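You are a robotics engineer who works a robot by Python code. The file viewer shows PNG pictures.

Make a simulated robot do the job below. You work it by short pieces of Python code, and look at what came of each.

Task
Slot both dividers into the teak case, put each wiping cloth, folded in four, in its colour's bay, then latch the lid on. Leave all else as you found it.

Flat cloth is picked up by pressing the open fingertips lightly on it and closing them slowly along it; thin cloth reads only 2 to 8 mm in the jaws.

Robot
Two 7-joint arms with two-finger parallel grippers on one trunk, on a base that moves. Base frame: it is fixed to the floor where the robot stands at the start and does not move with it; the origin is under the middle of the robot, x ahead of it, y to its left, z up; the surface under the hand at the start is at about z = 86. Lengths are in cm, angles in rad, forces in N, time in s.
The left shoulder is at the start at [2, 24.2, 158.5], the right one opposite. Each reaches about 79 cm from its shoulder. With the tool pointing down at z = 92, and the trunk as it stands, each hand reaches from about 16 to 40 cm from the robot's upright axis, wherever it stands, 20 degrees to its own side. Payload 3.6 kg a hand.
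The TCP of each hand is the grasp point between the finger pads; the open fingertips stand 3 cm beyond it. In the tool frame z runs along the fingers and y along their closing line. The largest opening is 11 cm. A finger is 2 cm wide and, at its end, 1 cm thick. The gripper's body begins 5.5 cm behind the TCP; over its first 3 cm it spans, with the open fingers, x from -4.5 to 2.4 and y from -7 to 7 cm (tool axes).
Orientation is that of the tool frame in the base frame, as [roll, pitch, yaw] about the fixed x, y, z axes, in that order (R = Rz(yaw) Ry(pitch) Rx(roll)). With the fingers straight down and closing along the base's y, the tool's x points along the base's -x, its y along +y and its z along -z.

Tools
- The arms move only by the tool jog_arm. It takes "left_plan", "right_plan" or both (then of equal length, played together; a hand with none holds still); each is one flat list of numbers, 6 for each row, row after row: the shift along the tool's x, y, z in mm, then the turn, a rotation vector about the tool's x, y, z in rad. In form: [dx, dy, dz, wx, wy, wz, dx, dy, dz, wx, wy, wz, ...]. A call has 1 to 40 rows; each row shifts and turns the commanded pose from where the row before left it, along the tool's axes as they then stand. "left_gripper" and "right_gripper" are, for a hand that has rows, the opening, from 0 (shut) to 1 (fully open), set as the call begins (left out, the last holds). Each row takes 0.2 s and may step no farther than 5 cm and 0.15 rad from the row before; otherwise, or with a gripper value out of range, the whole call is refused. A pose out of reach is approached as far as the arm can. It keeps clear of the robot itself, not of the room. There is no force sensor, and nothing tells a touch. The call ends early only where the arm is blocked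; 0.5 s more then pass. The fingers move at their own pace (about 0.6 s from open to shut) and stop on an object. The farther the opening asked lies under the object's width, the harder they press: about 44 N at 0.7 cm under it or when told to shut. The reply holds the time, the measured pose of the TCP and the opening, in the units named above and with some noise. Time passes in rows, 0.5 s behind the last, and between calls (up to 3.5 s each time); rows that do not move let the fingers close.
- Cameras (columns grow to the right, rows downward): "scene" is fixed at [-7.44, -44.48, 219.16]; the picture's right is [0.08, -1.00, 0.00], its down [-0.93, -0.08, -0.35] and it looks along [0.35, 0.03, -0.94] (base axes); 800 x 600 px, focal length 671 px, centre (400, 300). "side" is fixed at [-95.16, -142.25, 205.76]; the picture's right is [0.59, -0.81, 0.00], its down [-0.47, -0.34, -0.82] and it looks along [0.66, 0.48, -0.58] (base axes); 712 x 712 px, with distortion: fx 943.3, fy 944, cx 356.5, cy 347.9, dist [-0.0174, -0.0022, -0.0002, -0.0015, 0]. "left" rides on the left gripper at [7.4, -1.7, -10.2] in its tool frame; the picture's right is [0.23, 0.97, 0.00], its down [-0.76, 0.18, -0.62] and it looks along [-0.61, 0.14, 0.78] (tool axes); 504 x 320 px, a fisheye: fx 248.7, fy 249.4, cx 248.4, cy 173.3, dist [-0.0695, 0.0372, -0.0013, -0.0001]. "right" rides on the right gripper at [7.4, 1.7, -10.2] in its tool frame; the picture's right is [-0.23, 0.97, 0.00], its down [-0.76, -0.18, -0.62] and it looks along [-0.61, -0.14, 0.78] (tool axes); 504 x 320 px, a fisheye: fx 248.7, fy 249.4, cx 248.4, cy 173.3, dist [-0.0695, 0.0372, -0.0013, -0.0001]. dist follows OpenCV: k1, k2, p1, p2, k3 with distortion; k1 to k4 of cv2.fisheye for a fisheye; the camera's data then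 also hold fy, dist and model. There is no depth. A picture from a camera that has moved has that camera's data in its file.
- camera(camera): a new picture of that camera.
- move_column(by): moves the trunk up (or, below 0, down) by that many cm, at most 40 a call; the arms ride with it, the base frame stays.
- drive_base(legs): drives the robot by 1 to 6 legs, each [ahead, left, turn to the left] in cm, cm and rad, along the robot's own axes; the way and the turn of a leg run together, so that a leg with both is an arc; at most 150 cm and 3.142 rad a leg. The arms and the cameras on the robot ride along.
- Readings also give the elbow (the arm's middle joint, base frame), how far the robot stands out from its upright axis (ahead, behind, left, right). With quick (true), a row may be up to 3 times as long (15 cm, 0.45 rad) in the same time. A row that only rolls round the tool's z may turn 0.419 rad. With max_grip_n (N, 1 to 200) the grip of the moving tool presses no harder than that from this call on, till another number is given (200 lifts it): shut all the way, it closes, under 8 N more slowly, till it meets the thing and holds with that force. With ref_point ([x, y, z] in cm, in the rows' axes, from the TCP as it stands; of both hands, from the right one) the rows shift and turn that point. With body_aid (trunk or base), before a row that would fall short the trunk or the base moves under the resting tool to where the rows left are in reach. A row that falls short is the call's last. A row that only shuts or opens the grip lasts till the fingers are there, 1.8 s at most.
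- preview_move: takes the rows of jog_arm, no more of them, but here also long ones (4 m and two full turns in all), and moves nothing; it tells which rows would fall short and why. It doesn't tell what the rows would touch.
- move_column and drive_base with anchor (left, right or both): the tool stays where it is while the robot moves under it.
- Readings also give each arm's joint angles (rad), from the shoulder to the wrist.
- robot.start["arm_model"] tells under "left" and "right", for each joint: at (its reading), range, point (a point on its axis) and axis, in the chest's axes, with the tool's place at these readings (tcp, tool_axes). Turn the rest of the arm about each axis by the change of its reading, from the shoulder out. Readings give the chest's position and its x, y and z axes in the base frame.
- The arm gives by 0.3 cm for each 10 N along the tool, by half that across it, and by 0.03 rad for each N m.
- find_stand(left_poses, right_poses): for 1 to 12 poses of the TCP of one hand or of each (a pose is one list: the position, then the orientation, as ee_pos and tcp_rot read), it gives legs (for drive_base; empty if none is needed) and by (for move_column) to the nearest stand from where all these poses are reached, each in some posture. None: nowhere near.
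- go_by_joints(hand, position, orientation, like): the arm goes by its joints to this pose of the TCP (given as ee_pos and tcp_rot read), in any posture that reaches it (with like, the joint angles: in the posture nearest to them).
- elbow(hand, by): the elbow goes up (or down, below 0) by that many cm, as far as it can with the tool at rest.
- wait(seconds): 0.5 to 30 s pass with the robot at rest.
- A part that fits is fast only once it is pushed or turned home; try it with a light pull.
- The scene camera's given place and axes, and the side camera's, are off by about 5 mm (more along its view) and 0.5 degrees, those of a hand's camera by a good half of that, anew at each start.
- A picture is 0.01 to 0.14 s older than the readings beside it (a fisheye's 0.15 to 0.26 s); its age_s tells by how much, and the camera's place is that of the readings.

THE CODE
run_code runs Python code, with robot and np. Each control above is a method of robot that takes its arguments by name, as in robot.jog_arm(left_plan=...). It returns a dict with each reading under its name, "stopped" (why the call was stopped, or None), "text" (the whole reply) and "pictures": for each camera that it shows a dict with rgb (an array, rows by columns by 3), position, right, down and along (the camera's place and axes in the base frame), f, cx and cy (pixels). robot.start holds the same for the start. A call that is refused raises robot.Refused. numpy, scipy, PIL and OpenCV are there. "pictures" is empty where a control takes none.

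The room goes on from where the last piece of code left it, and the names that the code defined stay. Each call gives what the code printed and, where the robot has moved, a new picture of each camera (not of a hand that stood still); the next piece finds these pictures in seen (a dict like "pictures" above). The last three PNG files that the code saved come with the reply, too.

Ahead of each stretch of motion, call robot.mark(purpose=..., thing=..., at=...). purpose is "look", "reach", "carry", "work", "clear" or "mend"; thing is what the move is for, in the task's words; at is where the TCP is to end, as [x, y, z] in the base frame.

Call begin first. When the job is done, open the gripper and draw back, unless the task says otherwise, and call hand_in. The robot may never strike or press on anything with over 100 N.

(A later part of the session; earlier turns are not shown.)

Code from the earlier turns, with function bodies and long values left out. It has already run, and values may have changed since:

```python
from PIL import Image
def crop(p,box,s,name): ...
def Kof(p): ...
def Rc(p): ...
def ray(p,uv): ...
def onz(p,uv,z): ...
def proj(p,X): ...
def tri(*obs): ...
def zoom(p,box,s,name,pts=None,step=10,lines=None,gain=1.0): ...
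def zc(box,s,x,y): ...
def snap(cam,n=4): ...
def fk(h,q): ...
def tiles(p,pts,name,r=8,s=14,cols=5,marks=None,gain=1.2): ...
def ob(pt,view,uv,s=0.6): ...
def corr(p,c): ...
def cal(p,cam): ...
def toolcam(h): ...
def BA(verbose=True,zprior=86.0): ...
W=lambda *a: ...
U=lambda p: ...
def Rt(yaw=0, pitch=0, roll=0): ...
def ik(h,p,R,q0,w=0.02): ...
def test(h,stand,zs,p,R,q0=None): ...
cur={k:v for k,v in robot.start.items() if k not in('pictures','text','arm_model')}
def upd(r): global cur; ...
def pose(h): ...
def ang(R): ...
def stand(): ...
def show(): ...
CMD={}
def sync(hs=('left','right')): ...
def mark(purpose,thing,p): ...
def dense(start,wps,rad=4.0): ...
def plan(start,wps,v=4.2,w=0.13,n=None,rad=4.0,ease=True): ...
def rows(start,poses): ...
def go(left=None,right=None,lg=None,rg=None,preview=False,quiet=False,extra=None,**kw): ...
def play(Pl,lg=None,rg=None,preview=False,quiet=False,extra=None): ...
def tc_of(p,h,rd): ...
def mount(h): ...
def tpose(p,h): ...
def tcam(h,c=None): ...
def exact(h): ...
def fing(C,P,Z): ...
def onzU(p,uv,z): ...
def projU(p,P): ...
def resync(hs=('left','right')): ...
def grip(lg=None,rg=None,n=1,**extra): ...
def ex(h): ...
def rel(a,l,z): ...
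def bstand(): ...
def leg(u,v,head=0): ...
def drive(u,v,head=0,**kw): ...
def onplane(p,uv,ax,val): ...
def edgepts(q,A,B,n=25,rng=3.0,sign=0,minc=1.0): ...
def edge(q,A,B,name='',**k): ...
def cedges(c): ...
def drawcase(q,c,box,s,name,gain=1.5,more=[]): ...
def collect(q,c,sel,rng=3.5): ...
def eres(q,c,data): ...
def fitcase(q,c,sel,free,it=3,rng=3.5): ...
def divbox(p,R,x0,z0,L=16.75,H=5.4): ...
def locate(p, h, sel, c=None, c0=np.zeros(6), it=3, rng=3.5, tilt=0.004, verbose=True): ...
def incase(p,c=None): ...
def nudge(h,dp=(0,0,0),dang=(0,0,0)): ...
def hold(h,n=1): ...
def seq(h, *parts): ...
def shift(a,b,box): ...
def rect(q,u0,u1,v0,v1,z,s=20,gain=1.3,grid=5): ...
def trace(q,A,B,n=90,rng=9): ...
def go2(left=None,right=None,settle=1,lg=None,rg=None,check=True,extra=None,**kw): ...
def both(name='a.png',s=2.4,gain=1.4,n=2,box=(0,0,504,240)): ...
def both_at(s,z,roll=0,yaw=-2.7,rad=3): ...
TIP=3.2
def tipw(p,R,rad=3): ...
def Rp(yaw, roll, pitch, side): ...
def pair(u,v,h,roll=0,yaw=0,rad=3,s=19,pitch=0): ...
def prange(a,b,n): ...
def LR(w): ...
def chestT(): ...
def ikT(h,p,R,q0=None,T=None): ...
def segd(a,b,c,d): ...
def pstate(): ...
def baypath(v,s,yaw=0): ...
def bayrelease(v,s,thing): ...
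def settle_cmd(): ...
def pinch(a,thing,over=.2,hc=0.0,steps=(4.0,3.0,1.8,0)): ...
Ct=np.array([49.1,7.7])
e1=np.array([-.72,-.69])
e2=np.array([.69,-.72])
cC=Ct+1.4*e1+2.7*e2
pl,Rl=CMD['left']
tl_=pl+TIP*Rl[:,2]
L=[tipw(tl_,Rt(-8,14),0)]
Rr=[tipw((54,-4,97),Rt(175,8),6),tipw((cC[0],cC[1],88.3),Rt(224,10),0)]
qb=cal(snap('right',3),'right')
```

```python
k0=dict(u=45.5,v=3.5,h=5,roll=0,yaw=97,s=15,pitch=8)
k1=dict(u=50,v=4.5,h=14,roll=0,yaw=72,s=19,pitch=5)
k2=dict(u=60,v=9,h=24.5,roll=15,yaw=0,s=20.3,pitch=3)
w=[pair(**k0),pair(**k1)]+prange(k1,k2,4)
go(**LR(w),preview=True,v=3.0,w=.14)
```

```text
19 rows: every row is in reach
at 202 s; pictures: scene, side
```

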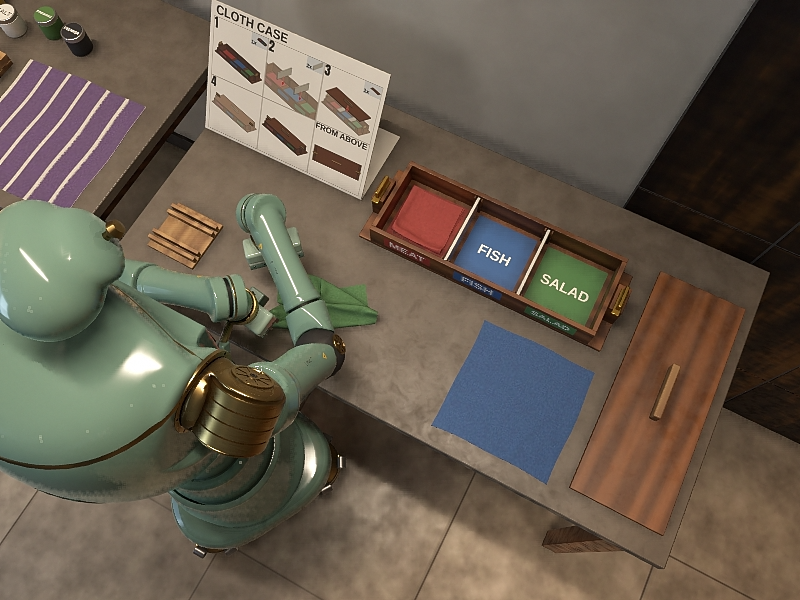

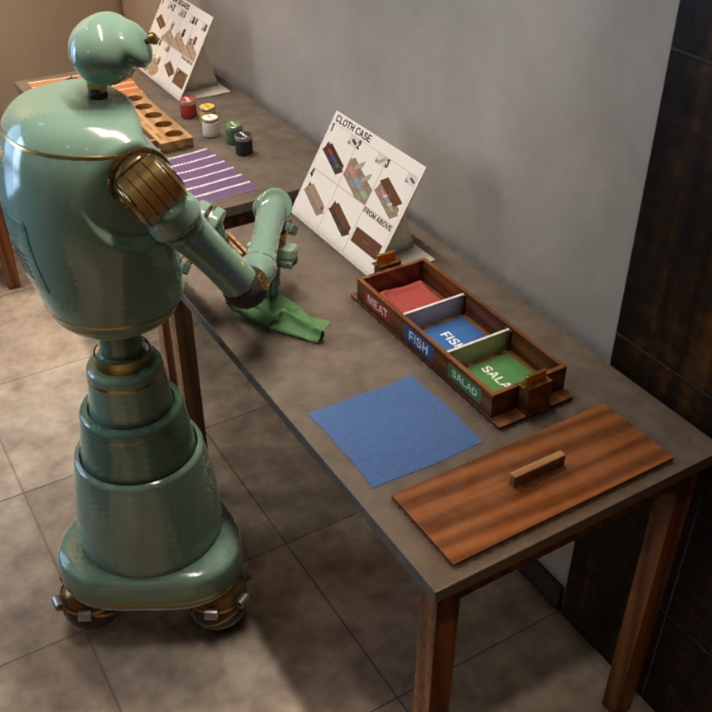

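```python
def spacing(w,**kw):
    Wp=LR(w); N=max(len(plan(CMD[h],Wp[h],**kw)) for h in Wp); Pl={h:plan(CMD[h],Wp[h],n=N,**kw) for h in Wp}
    return np.array([np.linalg.norm((a[0]+TIP*a[1][:,2])-(b[0]+TIP*b[1][:,2])) for a,b in zip(Pl['left'],Pl['right'])])
sp=spacing(w,v=3.0,w=.14) if False else None
def spacing(ww,**kw):
    Wp=LR(ww); N=max(len(plan(CMD[h],Wp[h],**kw)) for h in Wp); Pl={h:plan(CMD[h],Wp[h],n=N,**kw) for h in Wp}
    return np.array([np.linalg.norm((a[0]+TIP*a[1][:,2])-(b[0]+TIP*b[1][:,2])) for a,b in zip(Pl['left'],Pl['right'])])
sp=spacing(w,**dict(v=3.0,w=.14)); print(sp.round(1))
assert sp.max()<21.3
mark('mend','green cloth',pair(**k2)[0][0])
go2(**LR(w),v=3.0,w=.14,settle=2)
sc=cal(snap('scene',3),'scene'); sd=cal(snap('side',3),'side')
c=projU(sd,[[60,9,100]])[0]; zoom(sd,(int(c[0])-90,int(c[1])-90,int(c[0])+90,int(c[1])+90),5,'t.png',step=0,gain=1.3)
c=projU(sc,[[60,9,100]])[0]; zoom(sc,(int(c[0])-110,int(c[1])-90,int(c[0])+110,int(c[1])+90),5,'s.png',step=0,gain=1.3)
```

```text
[12.6 13.1 13.5 13.7 14.1 14.9 15.9 16.7 17.7 18.1 18.5 18.8 19.1 19.4 19.6 19.8 19.9 20.1 20.3]
left exact [39.84  4.69 98.35] [-4.85  2.71 -0.19] vs cmd [-19.33 -14.63 -15.24]
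   width 0.24
right exact [54.34  3.97 95.96] [-177.84    7.29   -0.18] vs cmd [ -4.83   5.29 -17.62]
   width 0.19
at 203 s; pictures: scene, right, left, side, t.png, s.png
```

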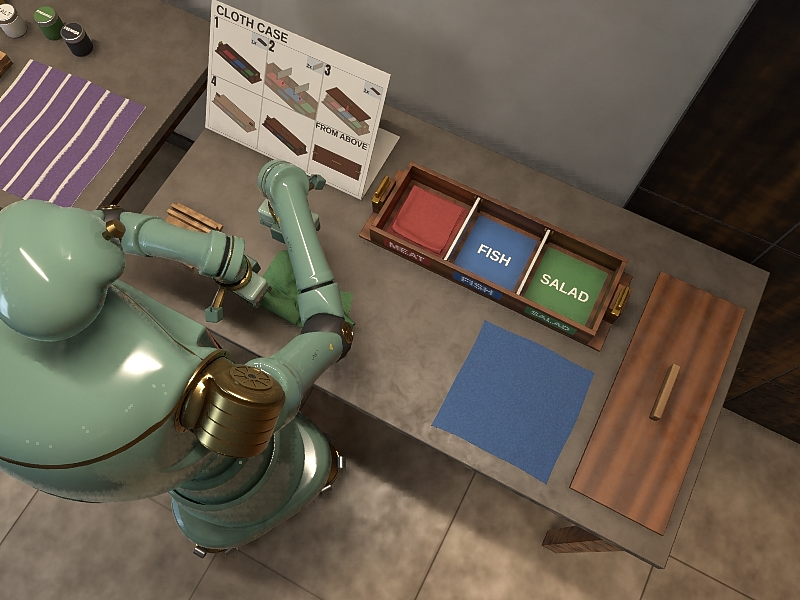

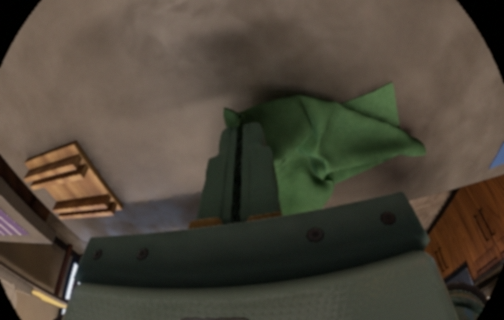

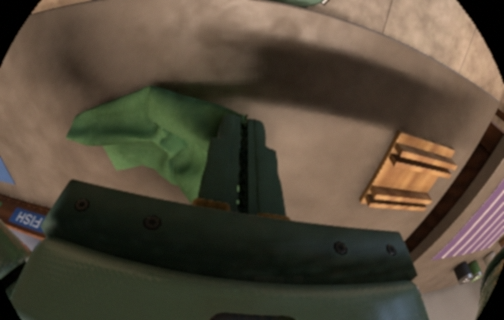

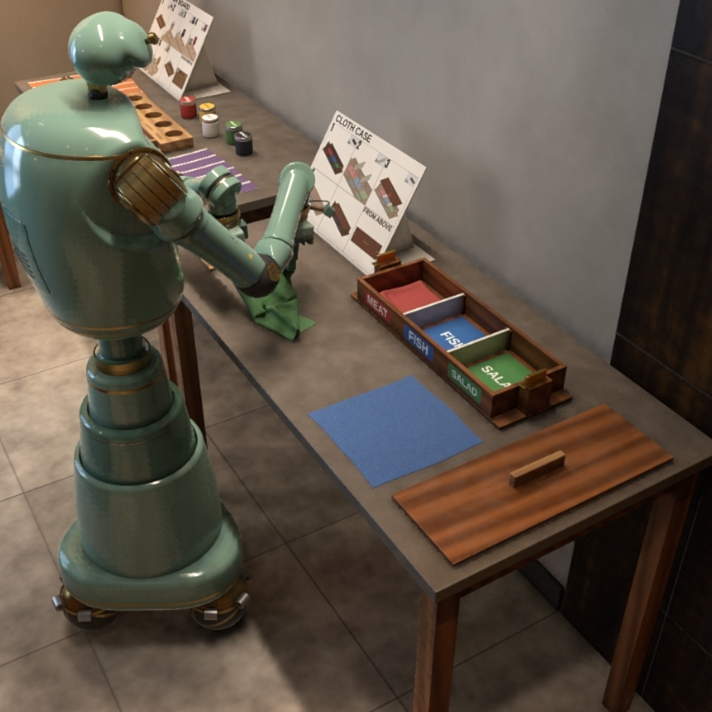

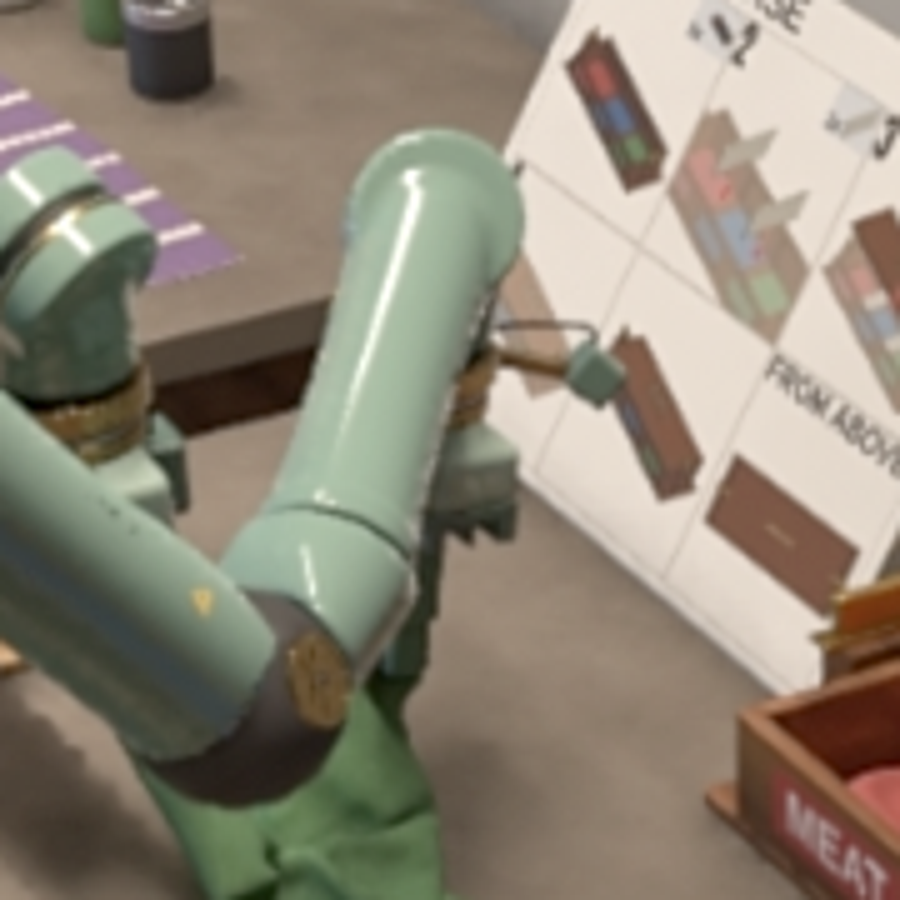

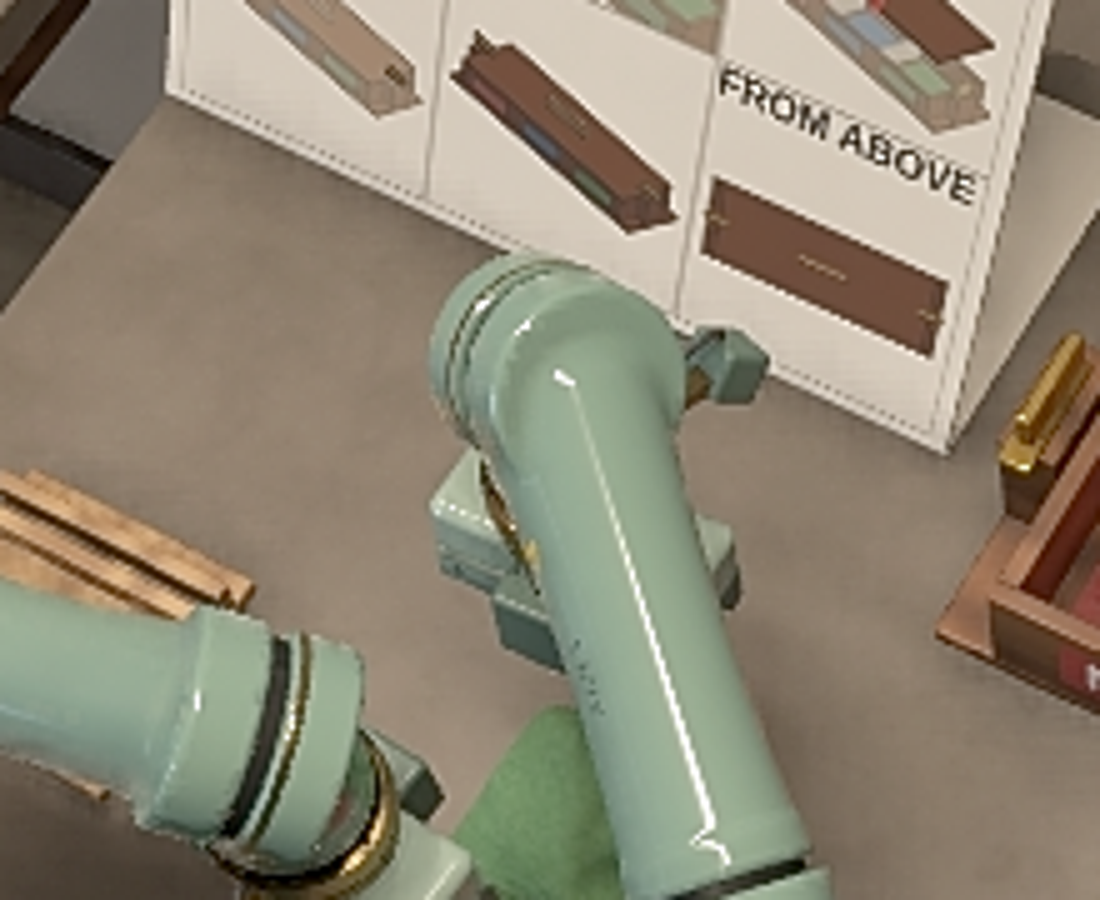

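```python
print({k:v for k,v in cur.items() if k not in('pictures',)})
show()
```

```text
{'stopped': None, 'clock': 203.3, 'left_ee_pos': [38.46, -11.3, 98.46], 'left_tcp_rot': [3.14, 0.047, 2.648], 'left_width': 0.24, 'left_joint angles': [0.712, 0.059, -1.26, 1.997, 1.899, -2.789, 2.683], 'left_elbow': [46.1, 14.39, 106.32], 'right_ee_pos': [51.56, -17.97, 96.02], 'right_tcp_rot': [3.138, 0.127, -0.373], 'right_width': 0.19, 'right_joint angles': [0.677, 0.04, -0.744, 1.543, 2.447, 2.822, -0.435], 'right_elbow': [27.77, -28.67, 106.44], 'trunk travel left (down, up)': [-42.0, 34.3], 'robot x, y, heading': [14.94, 2.23, -0.406], 'stands out': [53.0, 30.2, 30.5, 30.9], 'chest position': [17.19, 1.46, 130.66], 'chest axes': [[0.9169, -0.3943, -0.0617], [0.395, 0.9187, 0.0], [0.0567, -0.0244, 0.9981]], 'right hand out of reach, approached as far as the arm can': 'row 1', "right joints allow a turn about the tool's z of": [3.491, -2.793], "left joints allow a turn about the tool's z of": [0.0, -0.349], 'left hand out of reach, approached as far as the arm can': "row 6 (row 6: the arm would meet the robot's body; short by 2.4 cm and 0.105 rad)"}
left [39.78  4.94 98.46] [-4.83  2.69 -0.09] w 0.24 q [ 0.71  0.06 -1.26  2.    1.9  -2.79  2.68] elb [ 36.57  31.55 106.32]
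right [54.45  4.03 96.02] [-177.92    7.28   -0.21] w 0.19 q [ 0.68  0.04 -0.74  1.54  2.45  2.82 -0.43] elb [ 36.88 -15.25 106.44]
chest [ 15.19   8.18 130.66] head 0.18 t 203.3
at 203 s; pictures: none, as the robot has not moved
```

```python
resync()
_play=play
def play(Pl,lg=None,rg=None,preview=False,quiet=False,extra=None):
    r=_play(Pl,lg,rg,preview,quiet,extra)
    if not preview:
        sh={k:v for k,v in r.items() if 'out of reach' in k}
        if sh: print('SHORT',sh)
    return r
ka=dict(u=53.5,v=4.8,h=10.5,roll=0,yaw=84,s=17,pitch=3)
kb=dict(u=57,v=6.5,h=16,roll=10,yaw=48,s=19,pitch=2)
k2=dict(u=62,v=9,h=24.5,roll=20,yaw=0,s=20.3,pitch=2)
w=[pair(**ka)]+prange(ka,kb,2)+prange(kb,k2,3)
sp=spacing(w,**dict(v=3.0,w=.14)); print(sp.round(1))
assert sp.max()<21.3
mark('mend','green cloth',pair(**k2)[0][0])
go2(**LR(w),v=3.0,w=.14,settle=2)
sc=cal(snap('scene',3),'scene'); sd=cal(snap('side',3),'side')
c=projU(sd,[[60,9,100]])[0]; zoom(sd,(int(c[0])-90,int(c[1])-90,int(c[0])+90,int(c[1])+90),5,'t.png',step=0,gain=1.3)
c=projU(sc,[[60,9,100]])[0]; zoom(sc,(int(c[0])-110,int(c[1])-90,int(c[0])+110,int(c[1])+90),5,'s.png',step=0,gain=1.3)
```

```text
[14.2 14.4 15.6 16.7 17.2 17.7 18.2 18.6 18.9 19.2 19.4 19.6 19.8 20.1 20.3]
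left exact [ 60.75  19.22 113.46] [-90.75   1.92 -20.09] vs cmd [-0.16 -0.04 -0.04]
   width 0.24
right exact [ 60.98  -1.39 113.36] [90.74  1.88 20.08] vs cmd [ 0.08 -0.13 -0.15]
   width 0.21
at 207 s; pictures: scene, right, left, side, t.png, s.png
```

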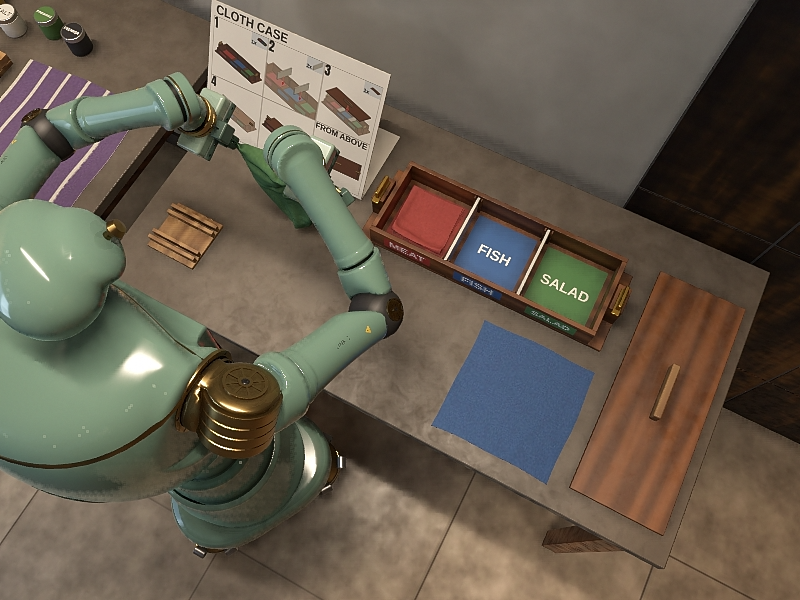

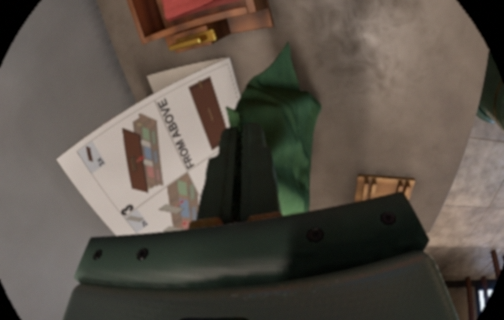

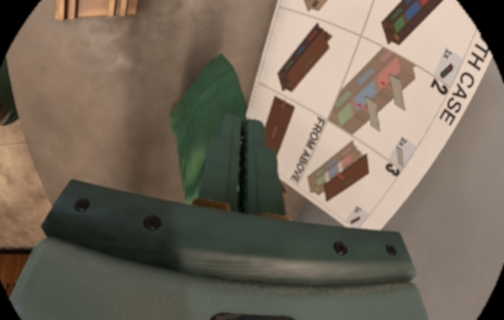

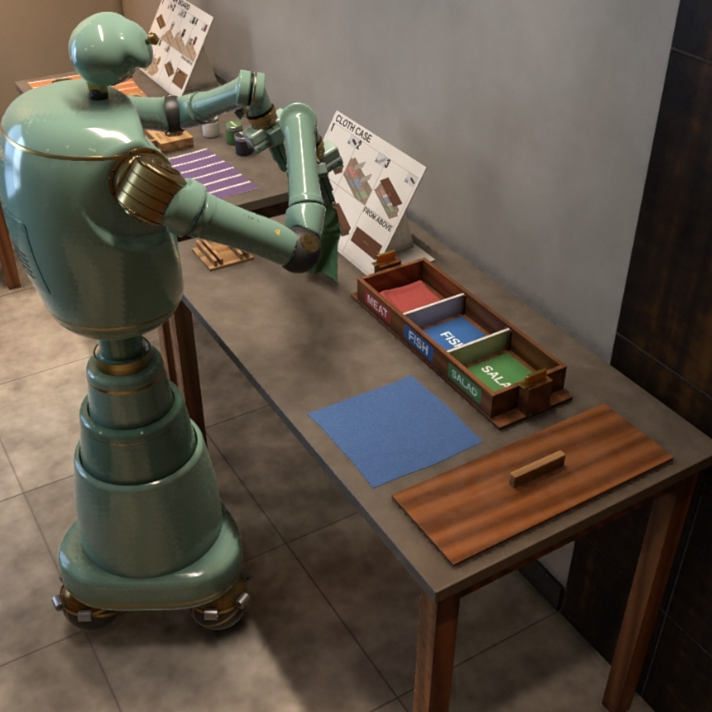

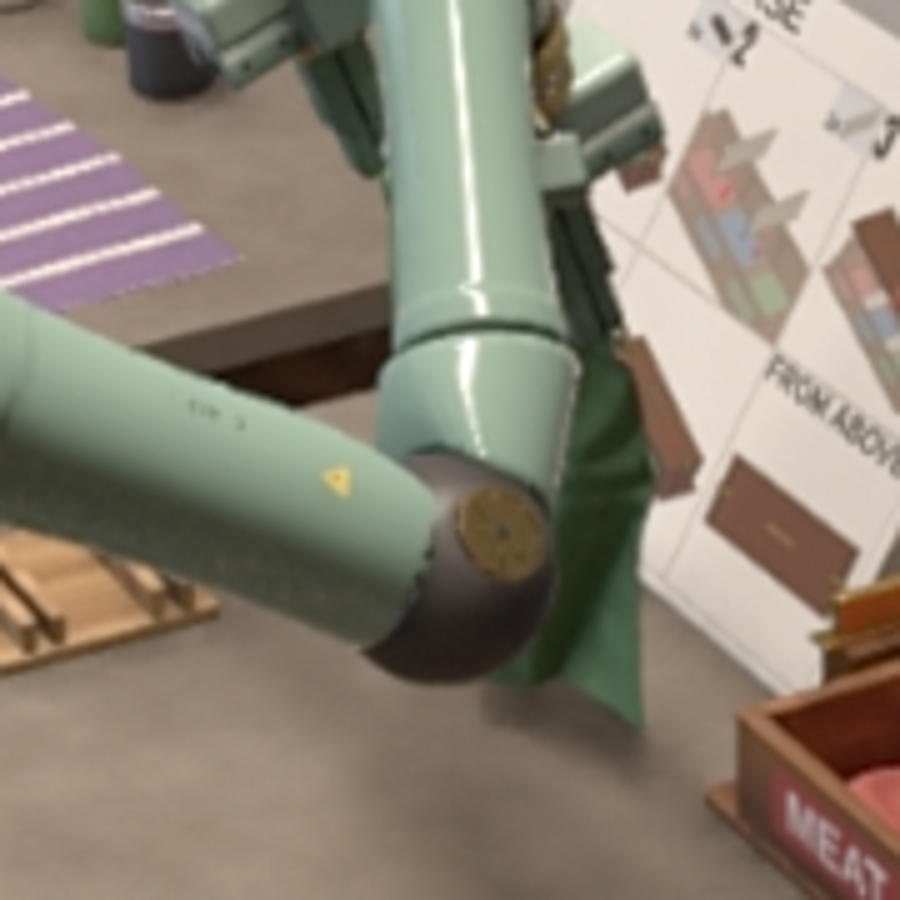

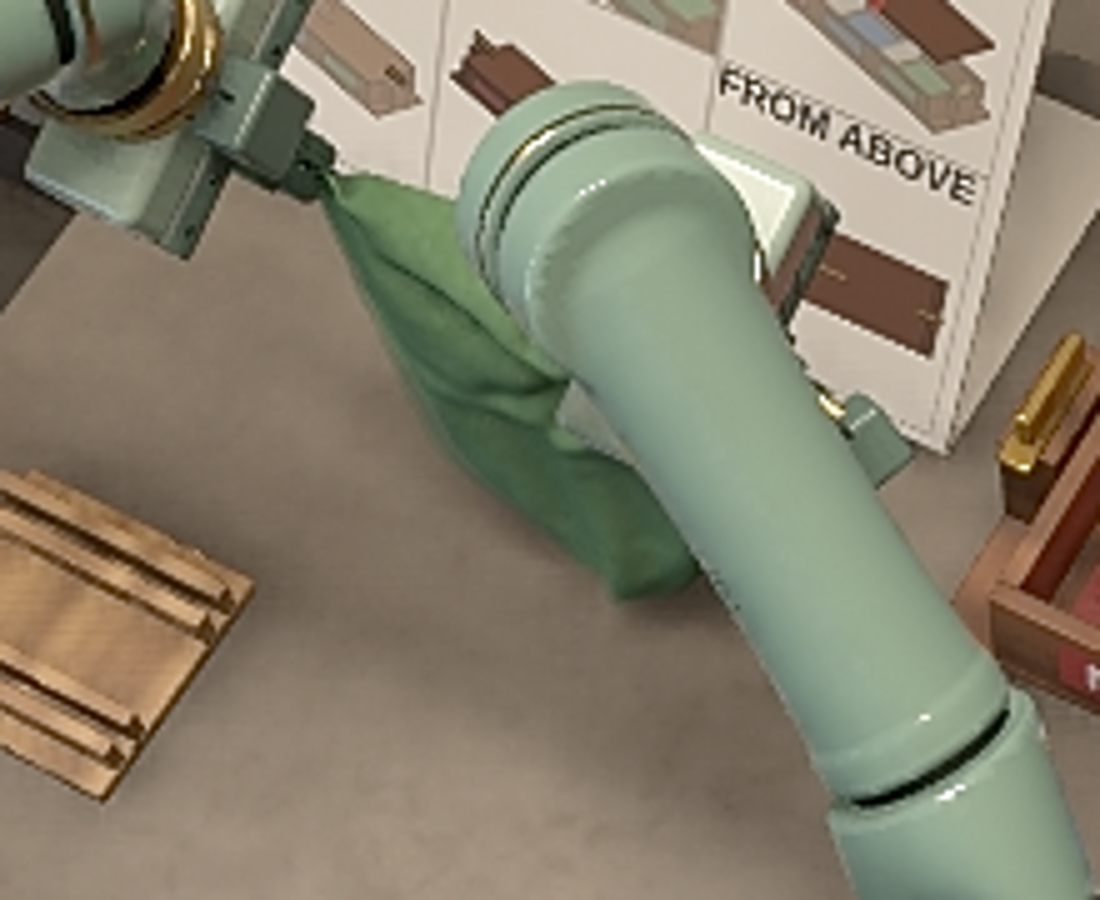

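```python
qa=cal(snap('left',6),'left'); qb=cal(snap('right',6),'right'); sc=cal(snap('scene',8),'scene')
zoom(qa,(150,35,290,215),5.5,'a.png',step=20,gain=1.9)
zoom(qb,(200,30,340,220),5.5,'b.png',step=20,gain=2.0)
zoom(sc,(225,130,330,240),9,'s.png',step=10,gain=1.6)
show()
```

```text
left [ 60.75  19.25 113.5 ] [-90.83   2.01 -20.03] w 0.24 q [ 1.18  0.46 -0.98  1.93  1.85 -2.39  0.47] elb [ 43.58  44.19 119.25]
right [ 61.1   -1.38 113.4 ] [90.75  1.83 20.03] w 0.21 q [ 0.99  0.27 -0.74  1.9   2.52  2.88  1.22] elb [ 43.17 -22.2  113.94]
chest [ 15.14   8.21 130.65] head 0.18 t 206.8
at 211 s; pictures: a.png, b.png, s.png
```

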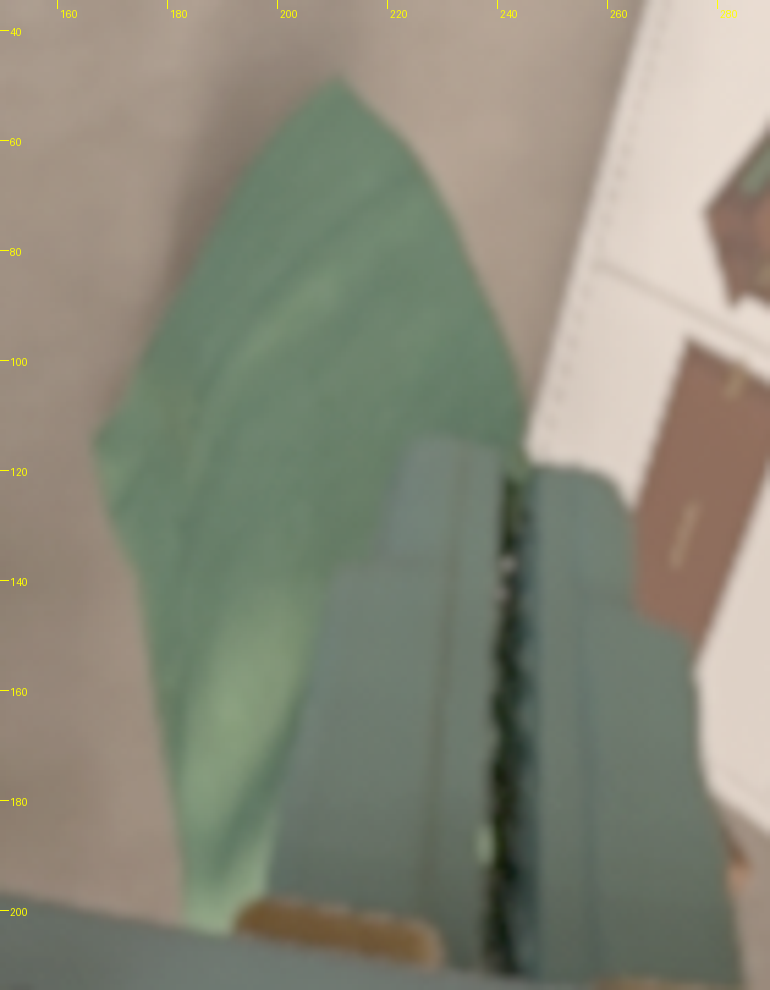

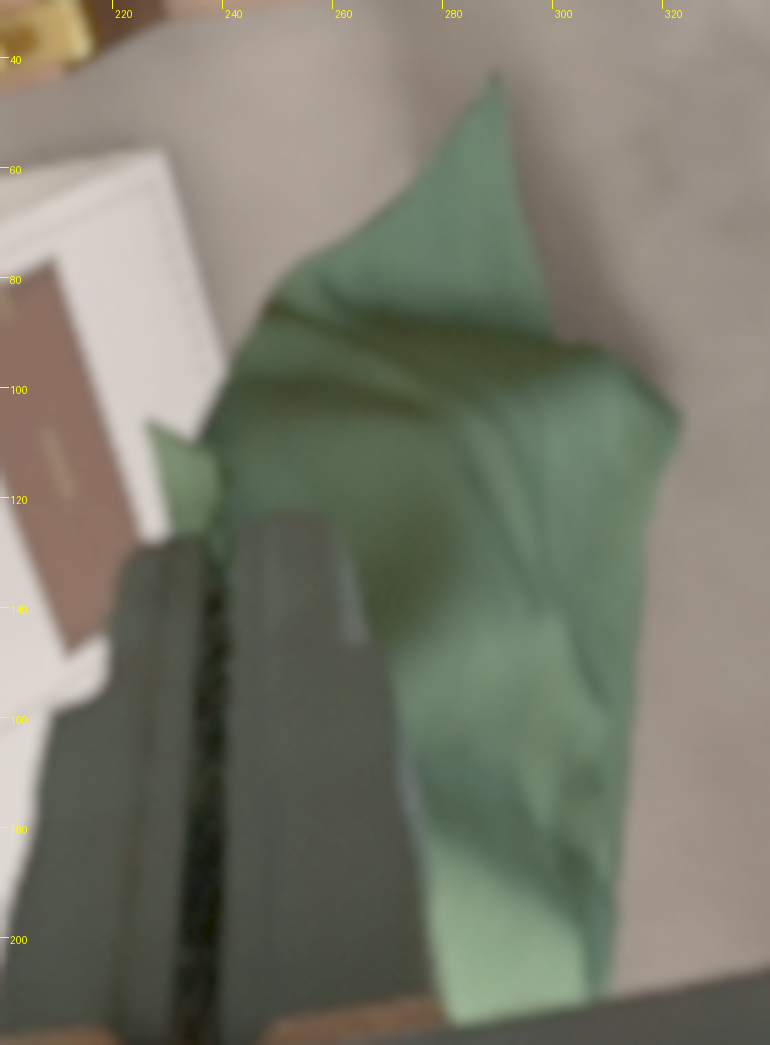

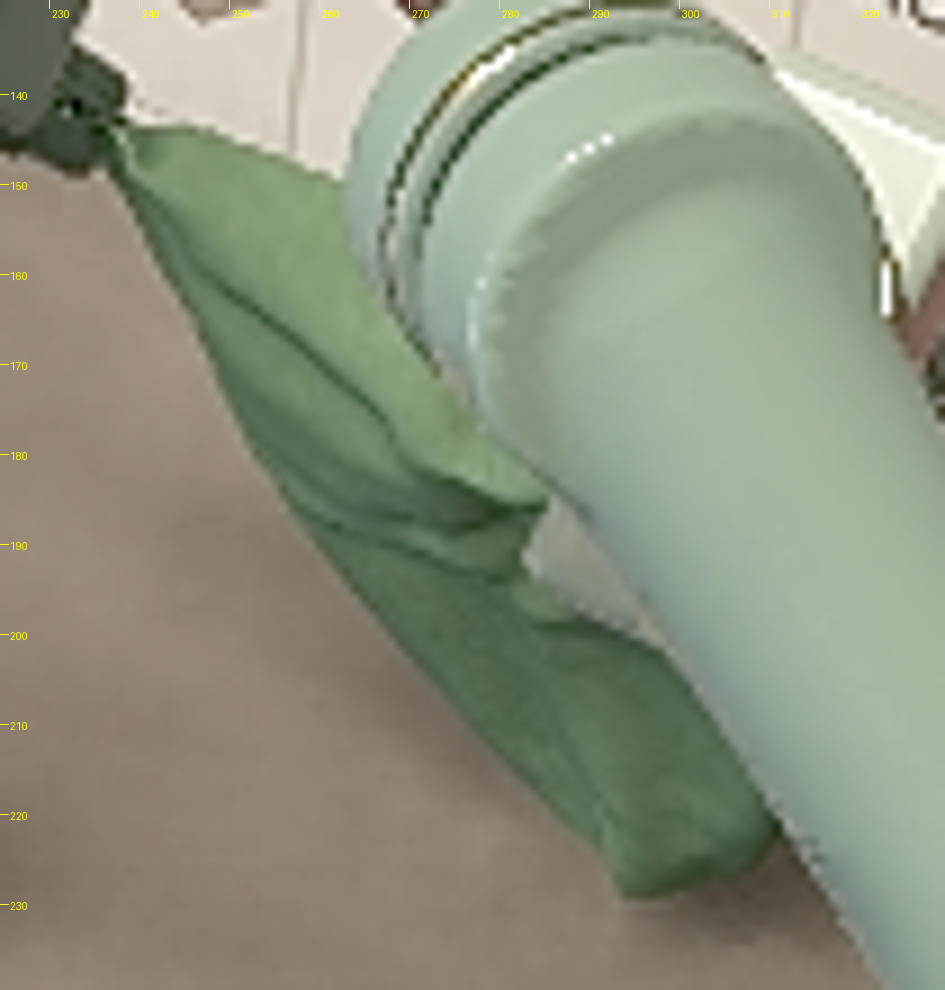

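```python
sd=cal(snap('side',6),'side')
c=projU(sd,[[60,9,100]])[0]; o_=(int(c[0])-90,int(c[1])-90)
uv=zc(o_,5,641,727); print(uv)
P,e=tri((sd,uv),(qb,(289.5,42))); print('BR',U(P),np.round(e,1).tolist())
P,e=tri((qa,(166,114)),(qb,(323.5,106)),(sc,(294,229))); print('bottom mid',U(P),np.round(e,1).tolist())
for z in (88,89,90,91,92): print(z,onzU(qa,(211,48),z))
zoom(sd,(290,170,360,290),9,'t.png',step=10,gain=1.6)
```

```text
(337.7, 280.9)
BR [63.13 -2.72 90.  ] [[-1.1, 0.2], [-1.9, -0.6]]
bottom mid [59.51  7.87 88.53] [[0.6, 0.1], [0.4, 0.3], [0.1, 0.3]]
88 [64.86 18.55 88.  ]
89 [64.61 18.78 89.  ]
90 [64.36 19.02 90.  ]
91 [64.11 19.25 91.  ]
92 [63.86 19.49 92.  ]
at 211 s; pictures: t.png
```

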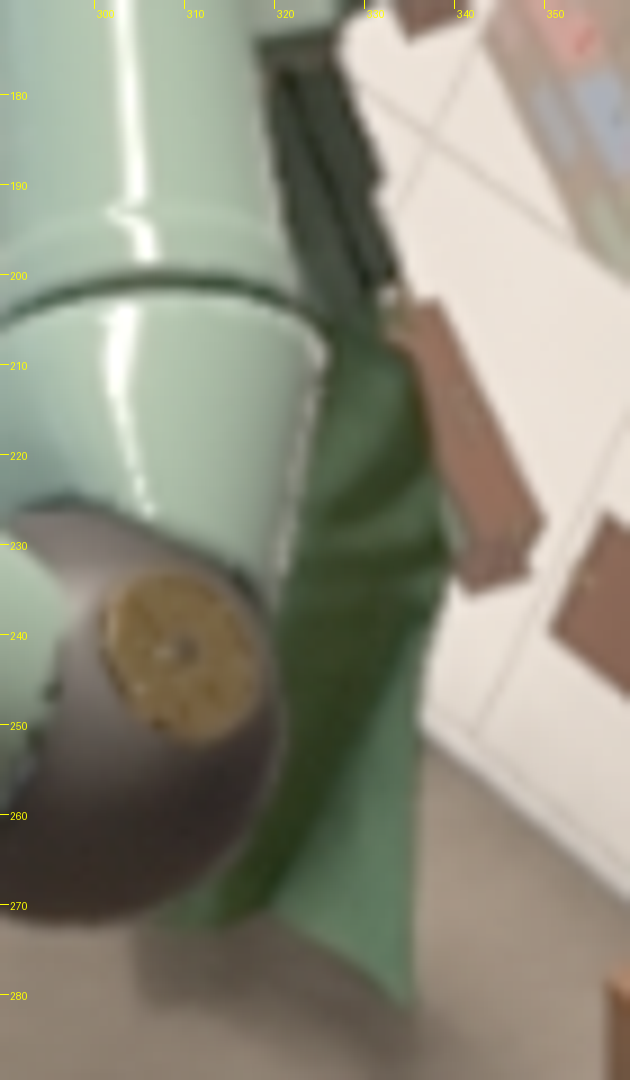

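```python
K=[(64,23.6,22,21.5,1.5),(63.5,20.5,22,21.6,2),(59,15,20,21.6,3),(51,7.5,15,21.6,3),(44.5,2.8,10,21.6,2),(41.5,1.3,8,21.6,0)]
w=[pair(u_,9,h_,roll=r_,yaw=0,s=s_,pitch=2,rad=rad_) for u_,h_,r_,s_,rad_ in K]
mark('mend','green cloth',w[-1][0][0])
go2(**LR(w),v=1.9,w=.1,settle=2)
sc=cal(snap('scene',4),'scene'); sd=cal(snap('side',4),'side')
rect(sc,32,70,-10,28,86.0,s=24,gain=1.6).save('s.png'); rect(sd,32,70,-10,28,86.0,s=24,gain=1.6).save('t.png')
qa,qb=both('a.png',box=(0,0,504,260),s=2.2)
```

```text
left exact [40.96 19.96 90.31] [-90.32   1.73  -8.27] vs cmd [-0.09  0.05 -0.16]
   width 0.24
right exact [41.16 -2.11 90.59] [90.47  2.12  8.13] vs cmd [ 0.1  -0.19  0.12]
   width 0.21
at 215 s; pictures: scene, right, left, side, s.png, t.png, a.png
```

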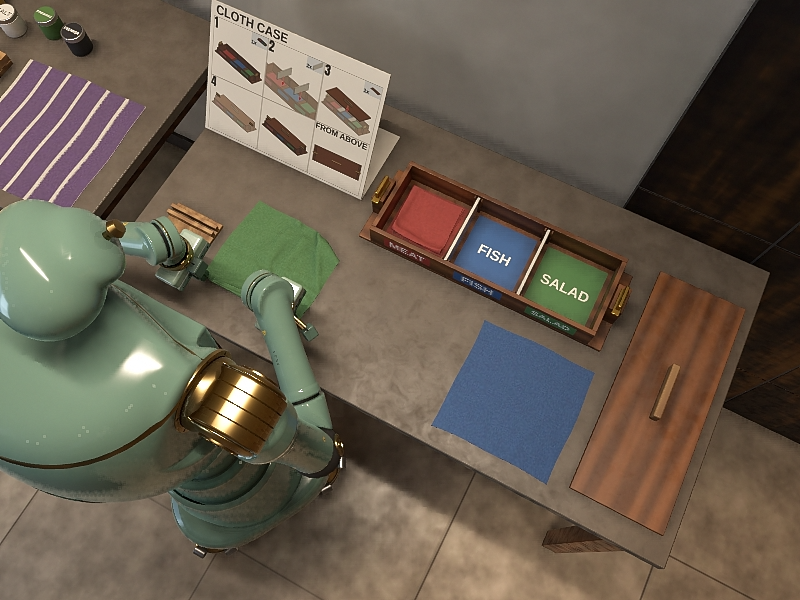

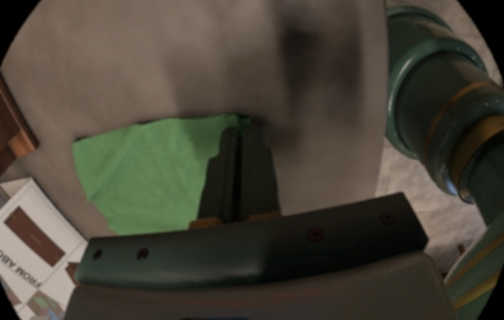

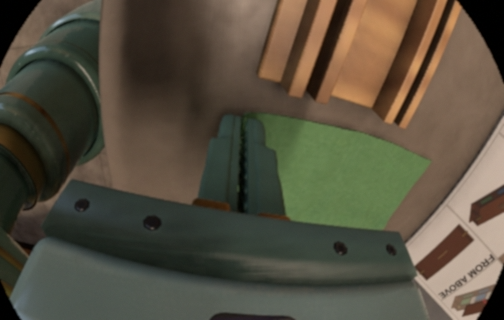

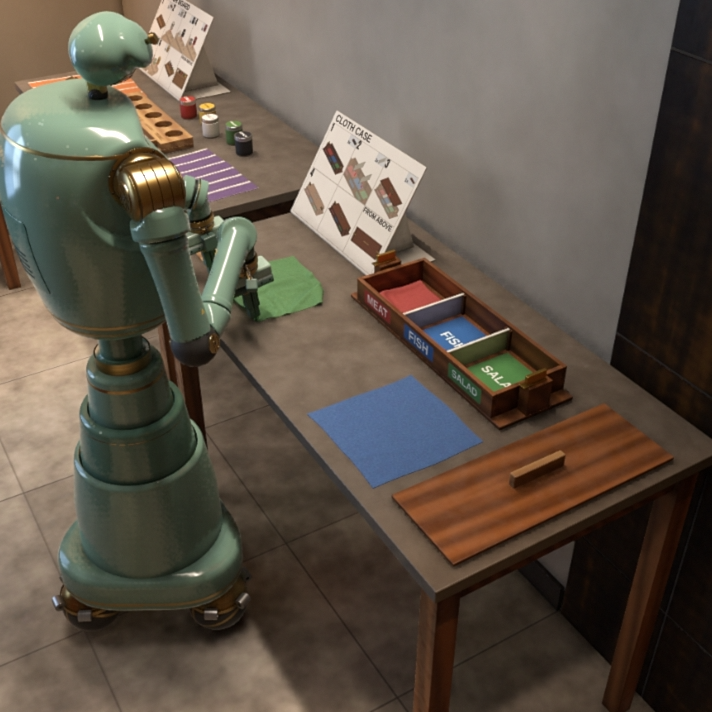

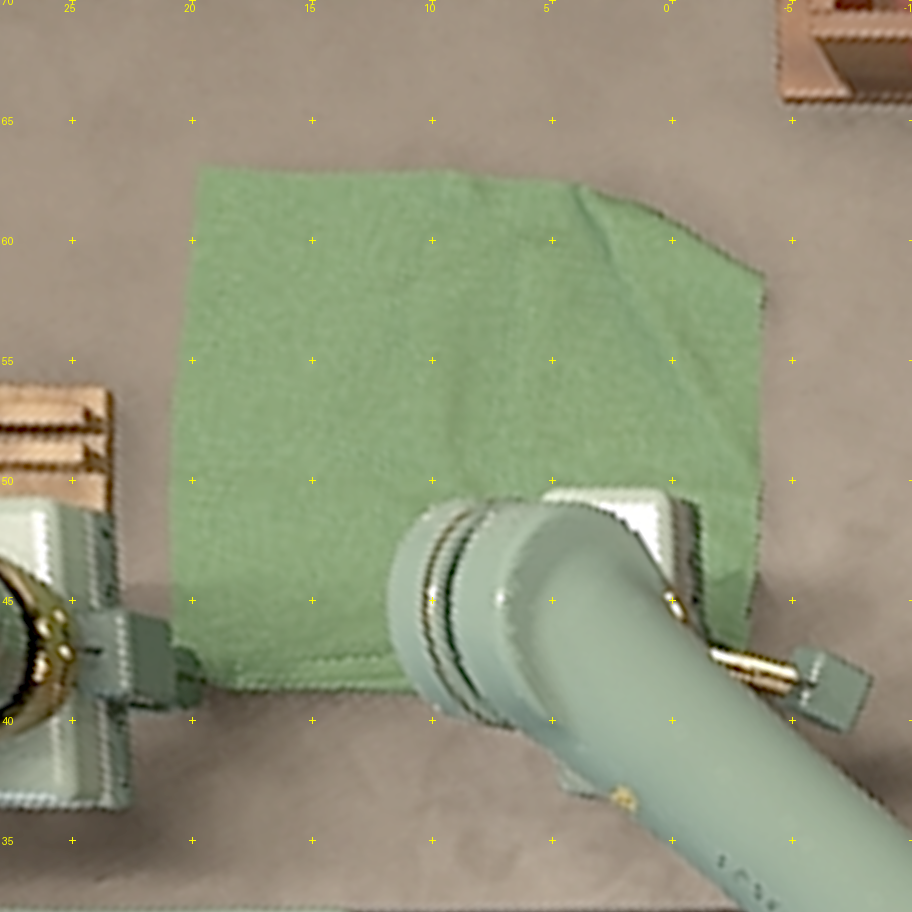

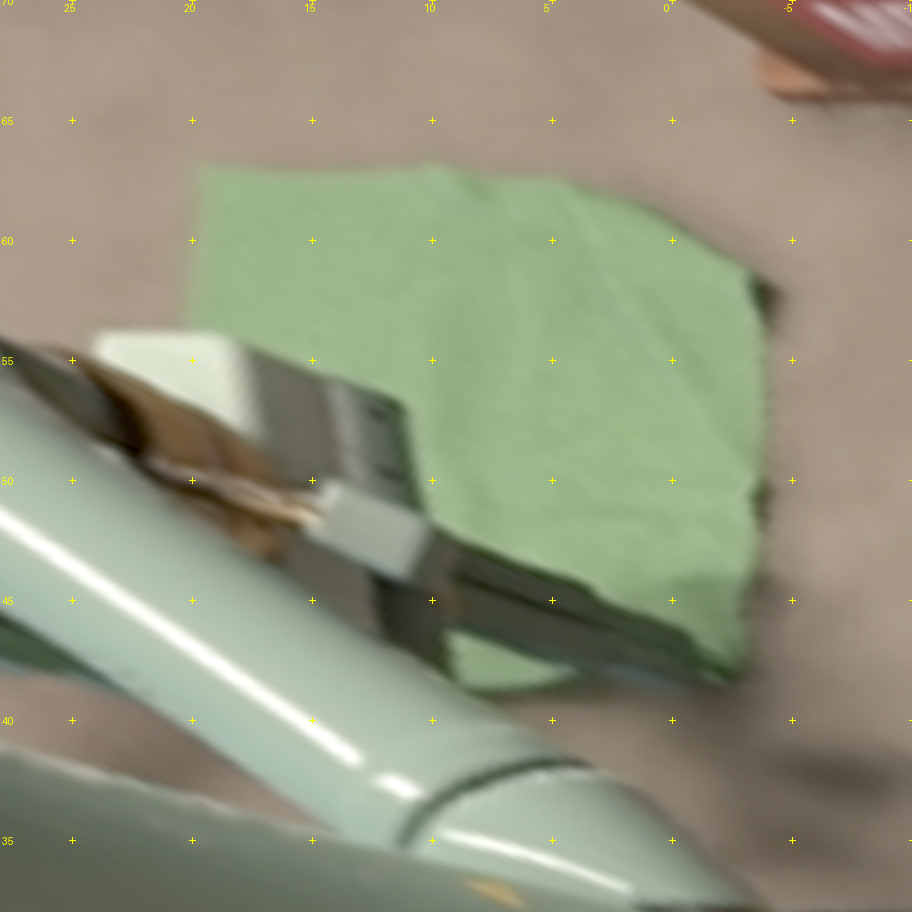

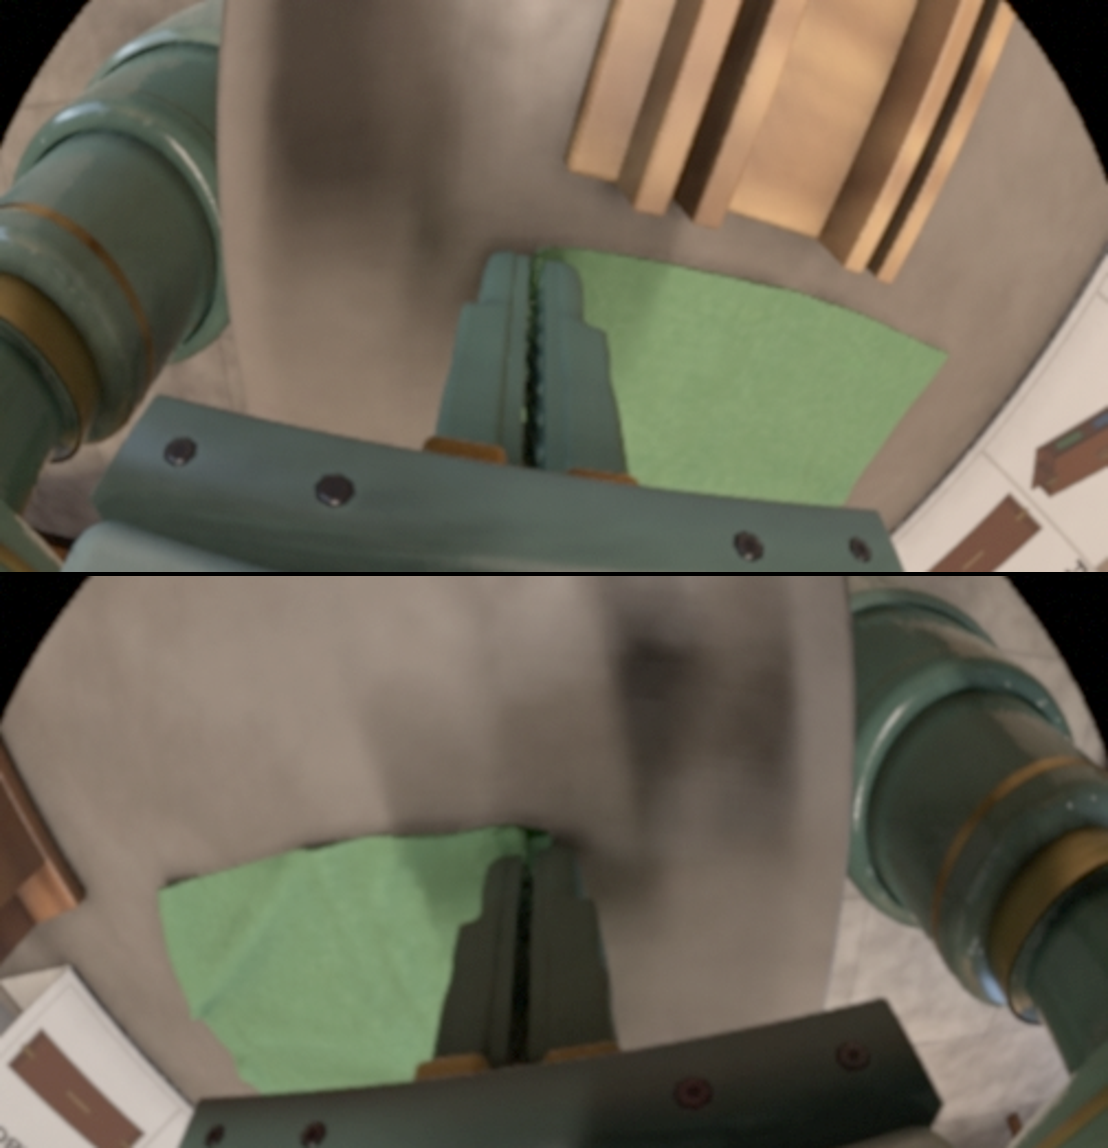

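```python
sc=cal(snap('scene',8),'scene'); sd=cal(snap('side',8),'side')
zoom(sc,(195,245,265,315),12,'s.png',step=10,gain=1.3)
zoom(sd,(225,285,285,335),14,'t.png',step=10,gain=1.3)
qa=cal(snap('left',6),'left'); qb=cal(snap('right',6),'right')
A=zoom(qa,(200,95,290,165),8,None,step=0,gain=1.6); B=zoom(qb,(195,95,285,165),8,None,step=0,gain=1.8)
im=Image.new('RGB',(A.width,A.height*2+4)); im.paste(A,(0,0)); im.paste(B,(0,A.height+4)); im.save('a.png')
```

```text
at 215 s; pictures: s.png, t.png, a.png
```

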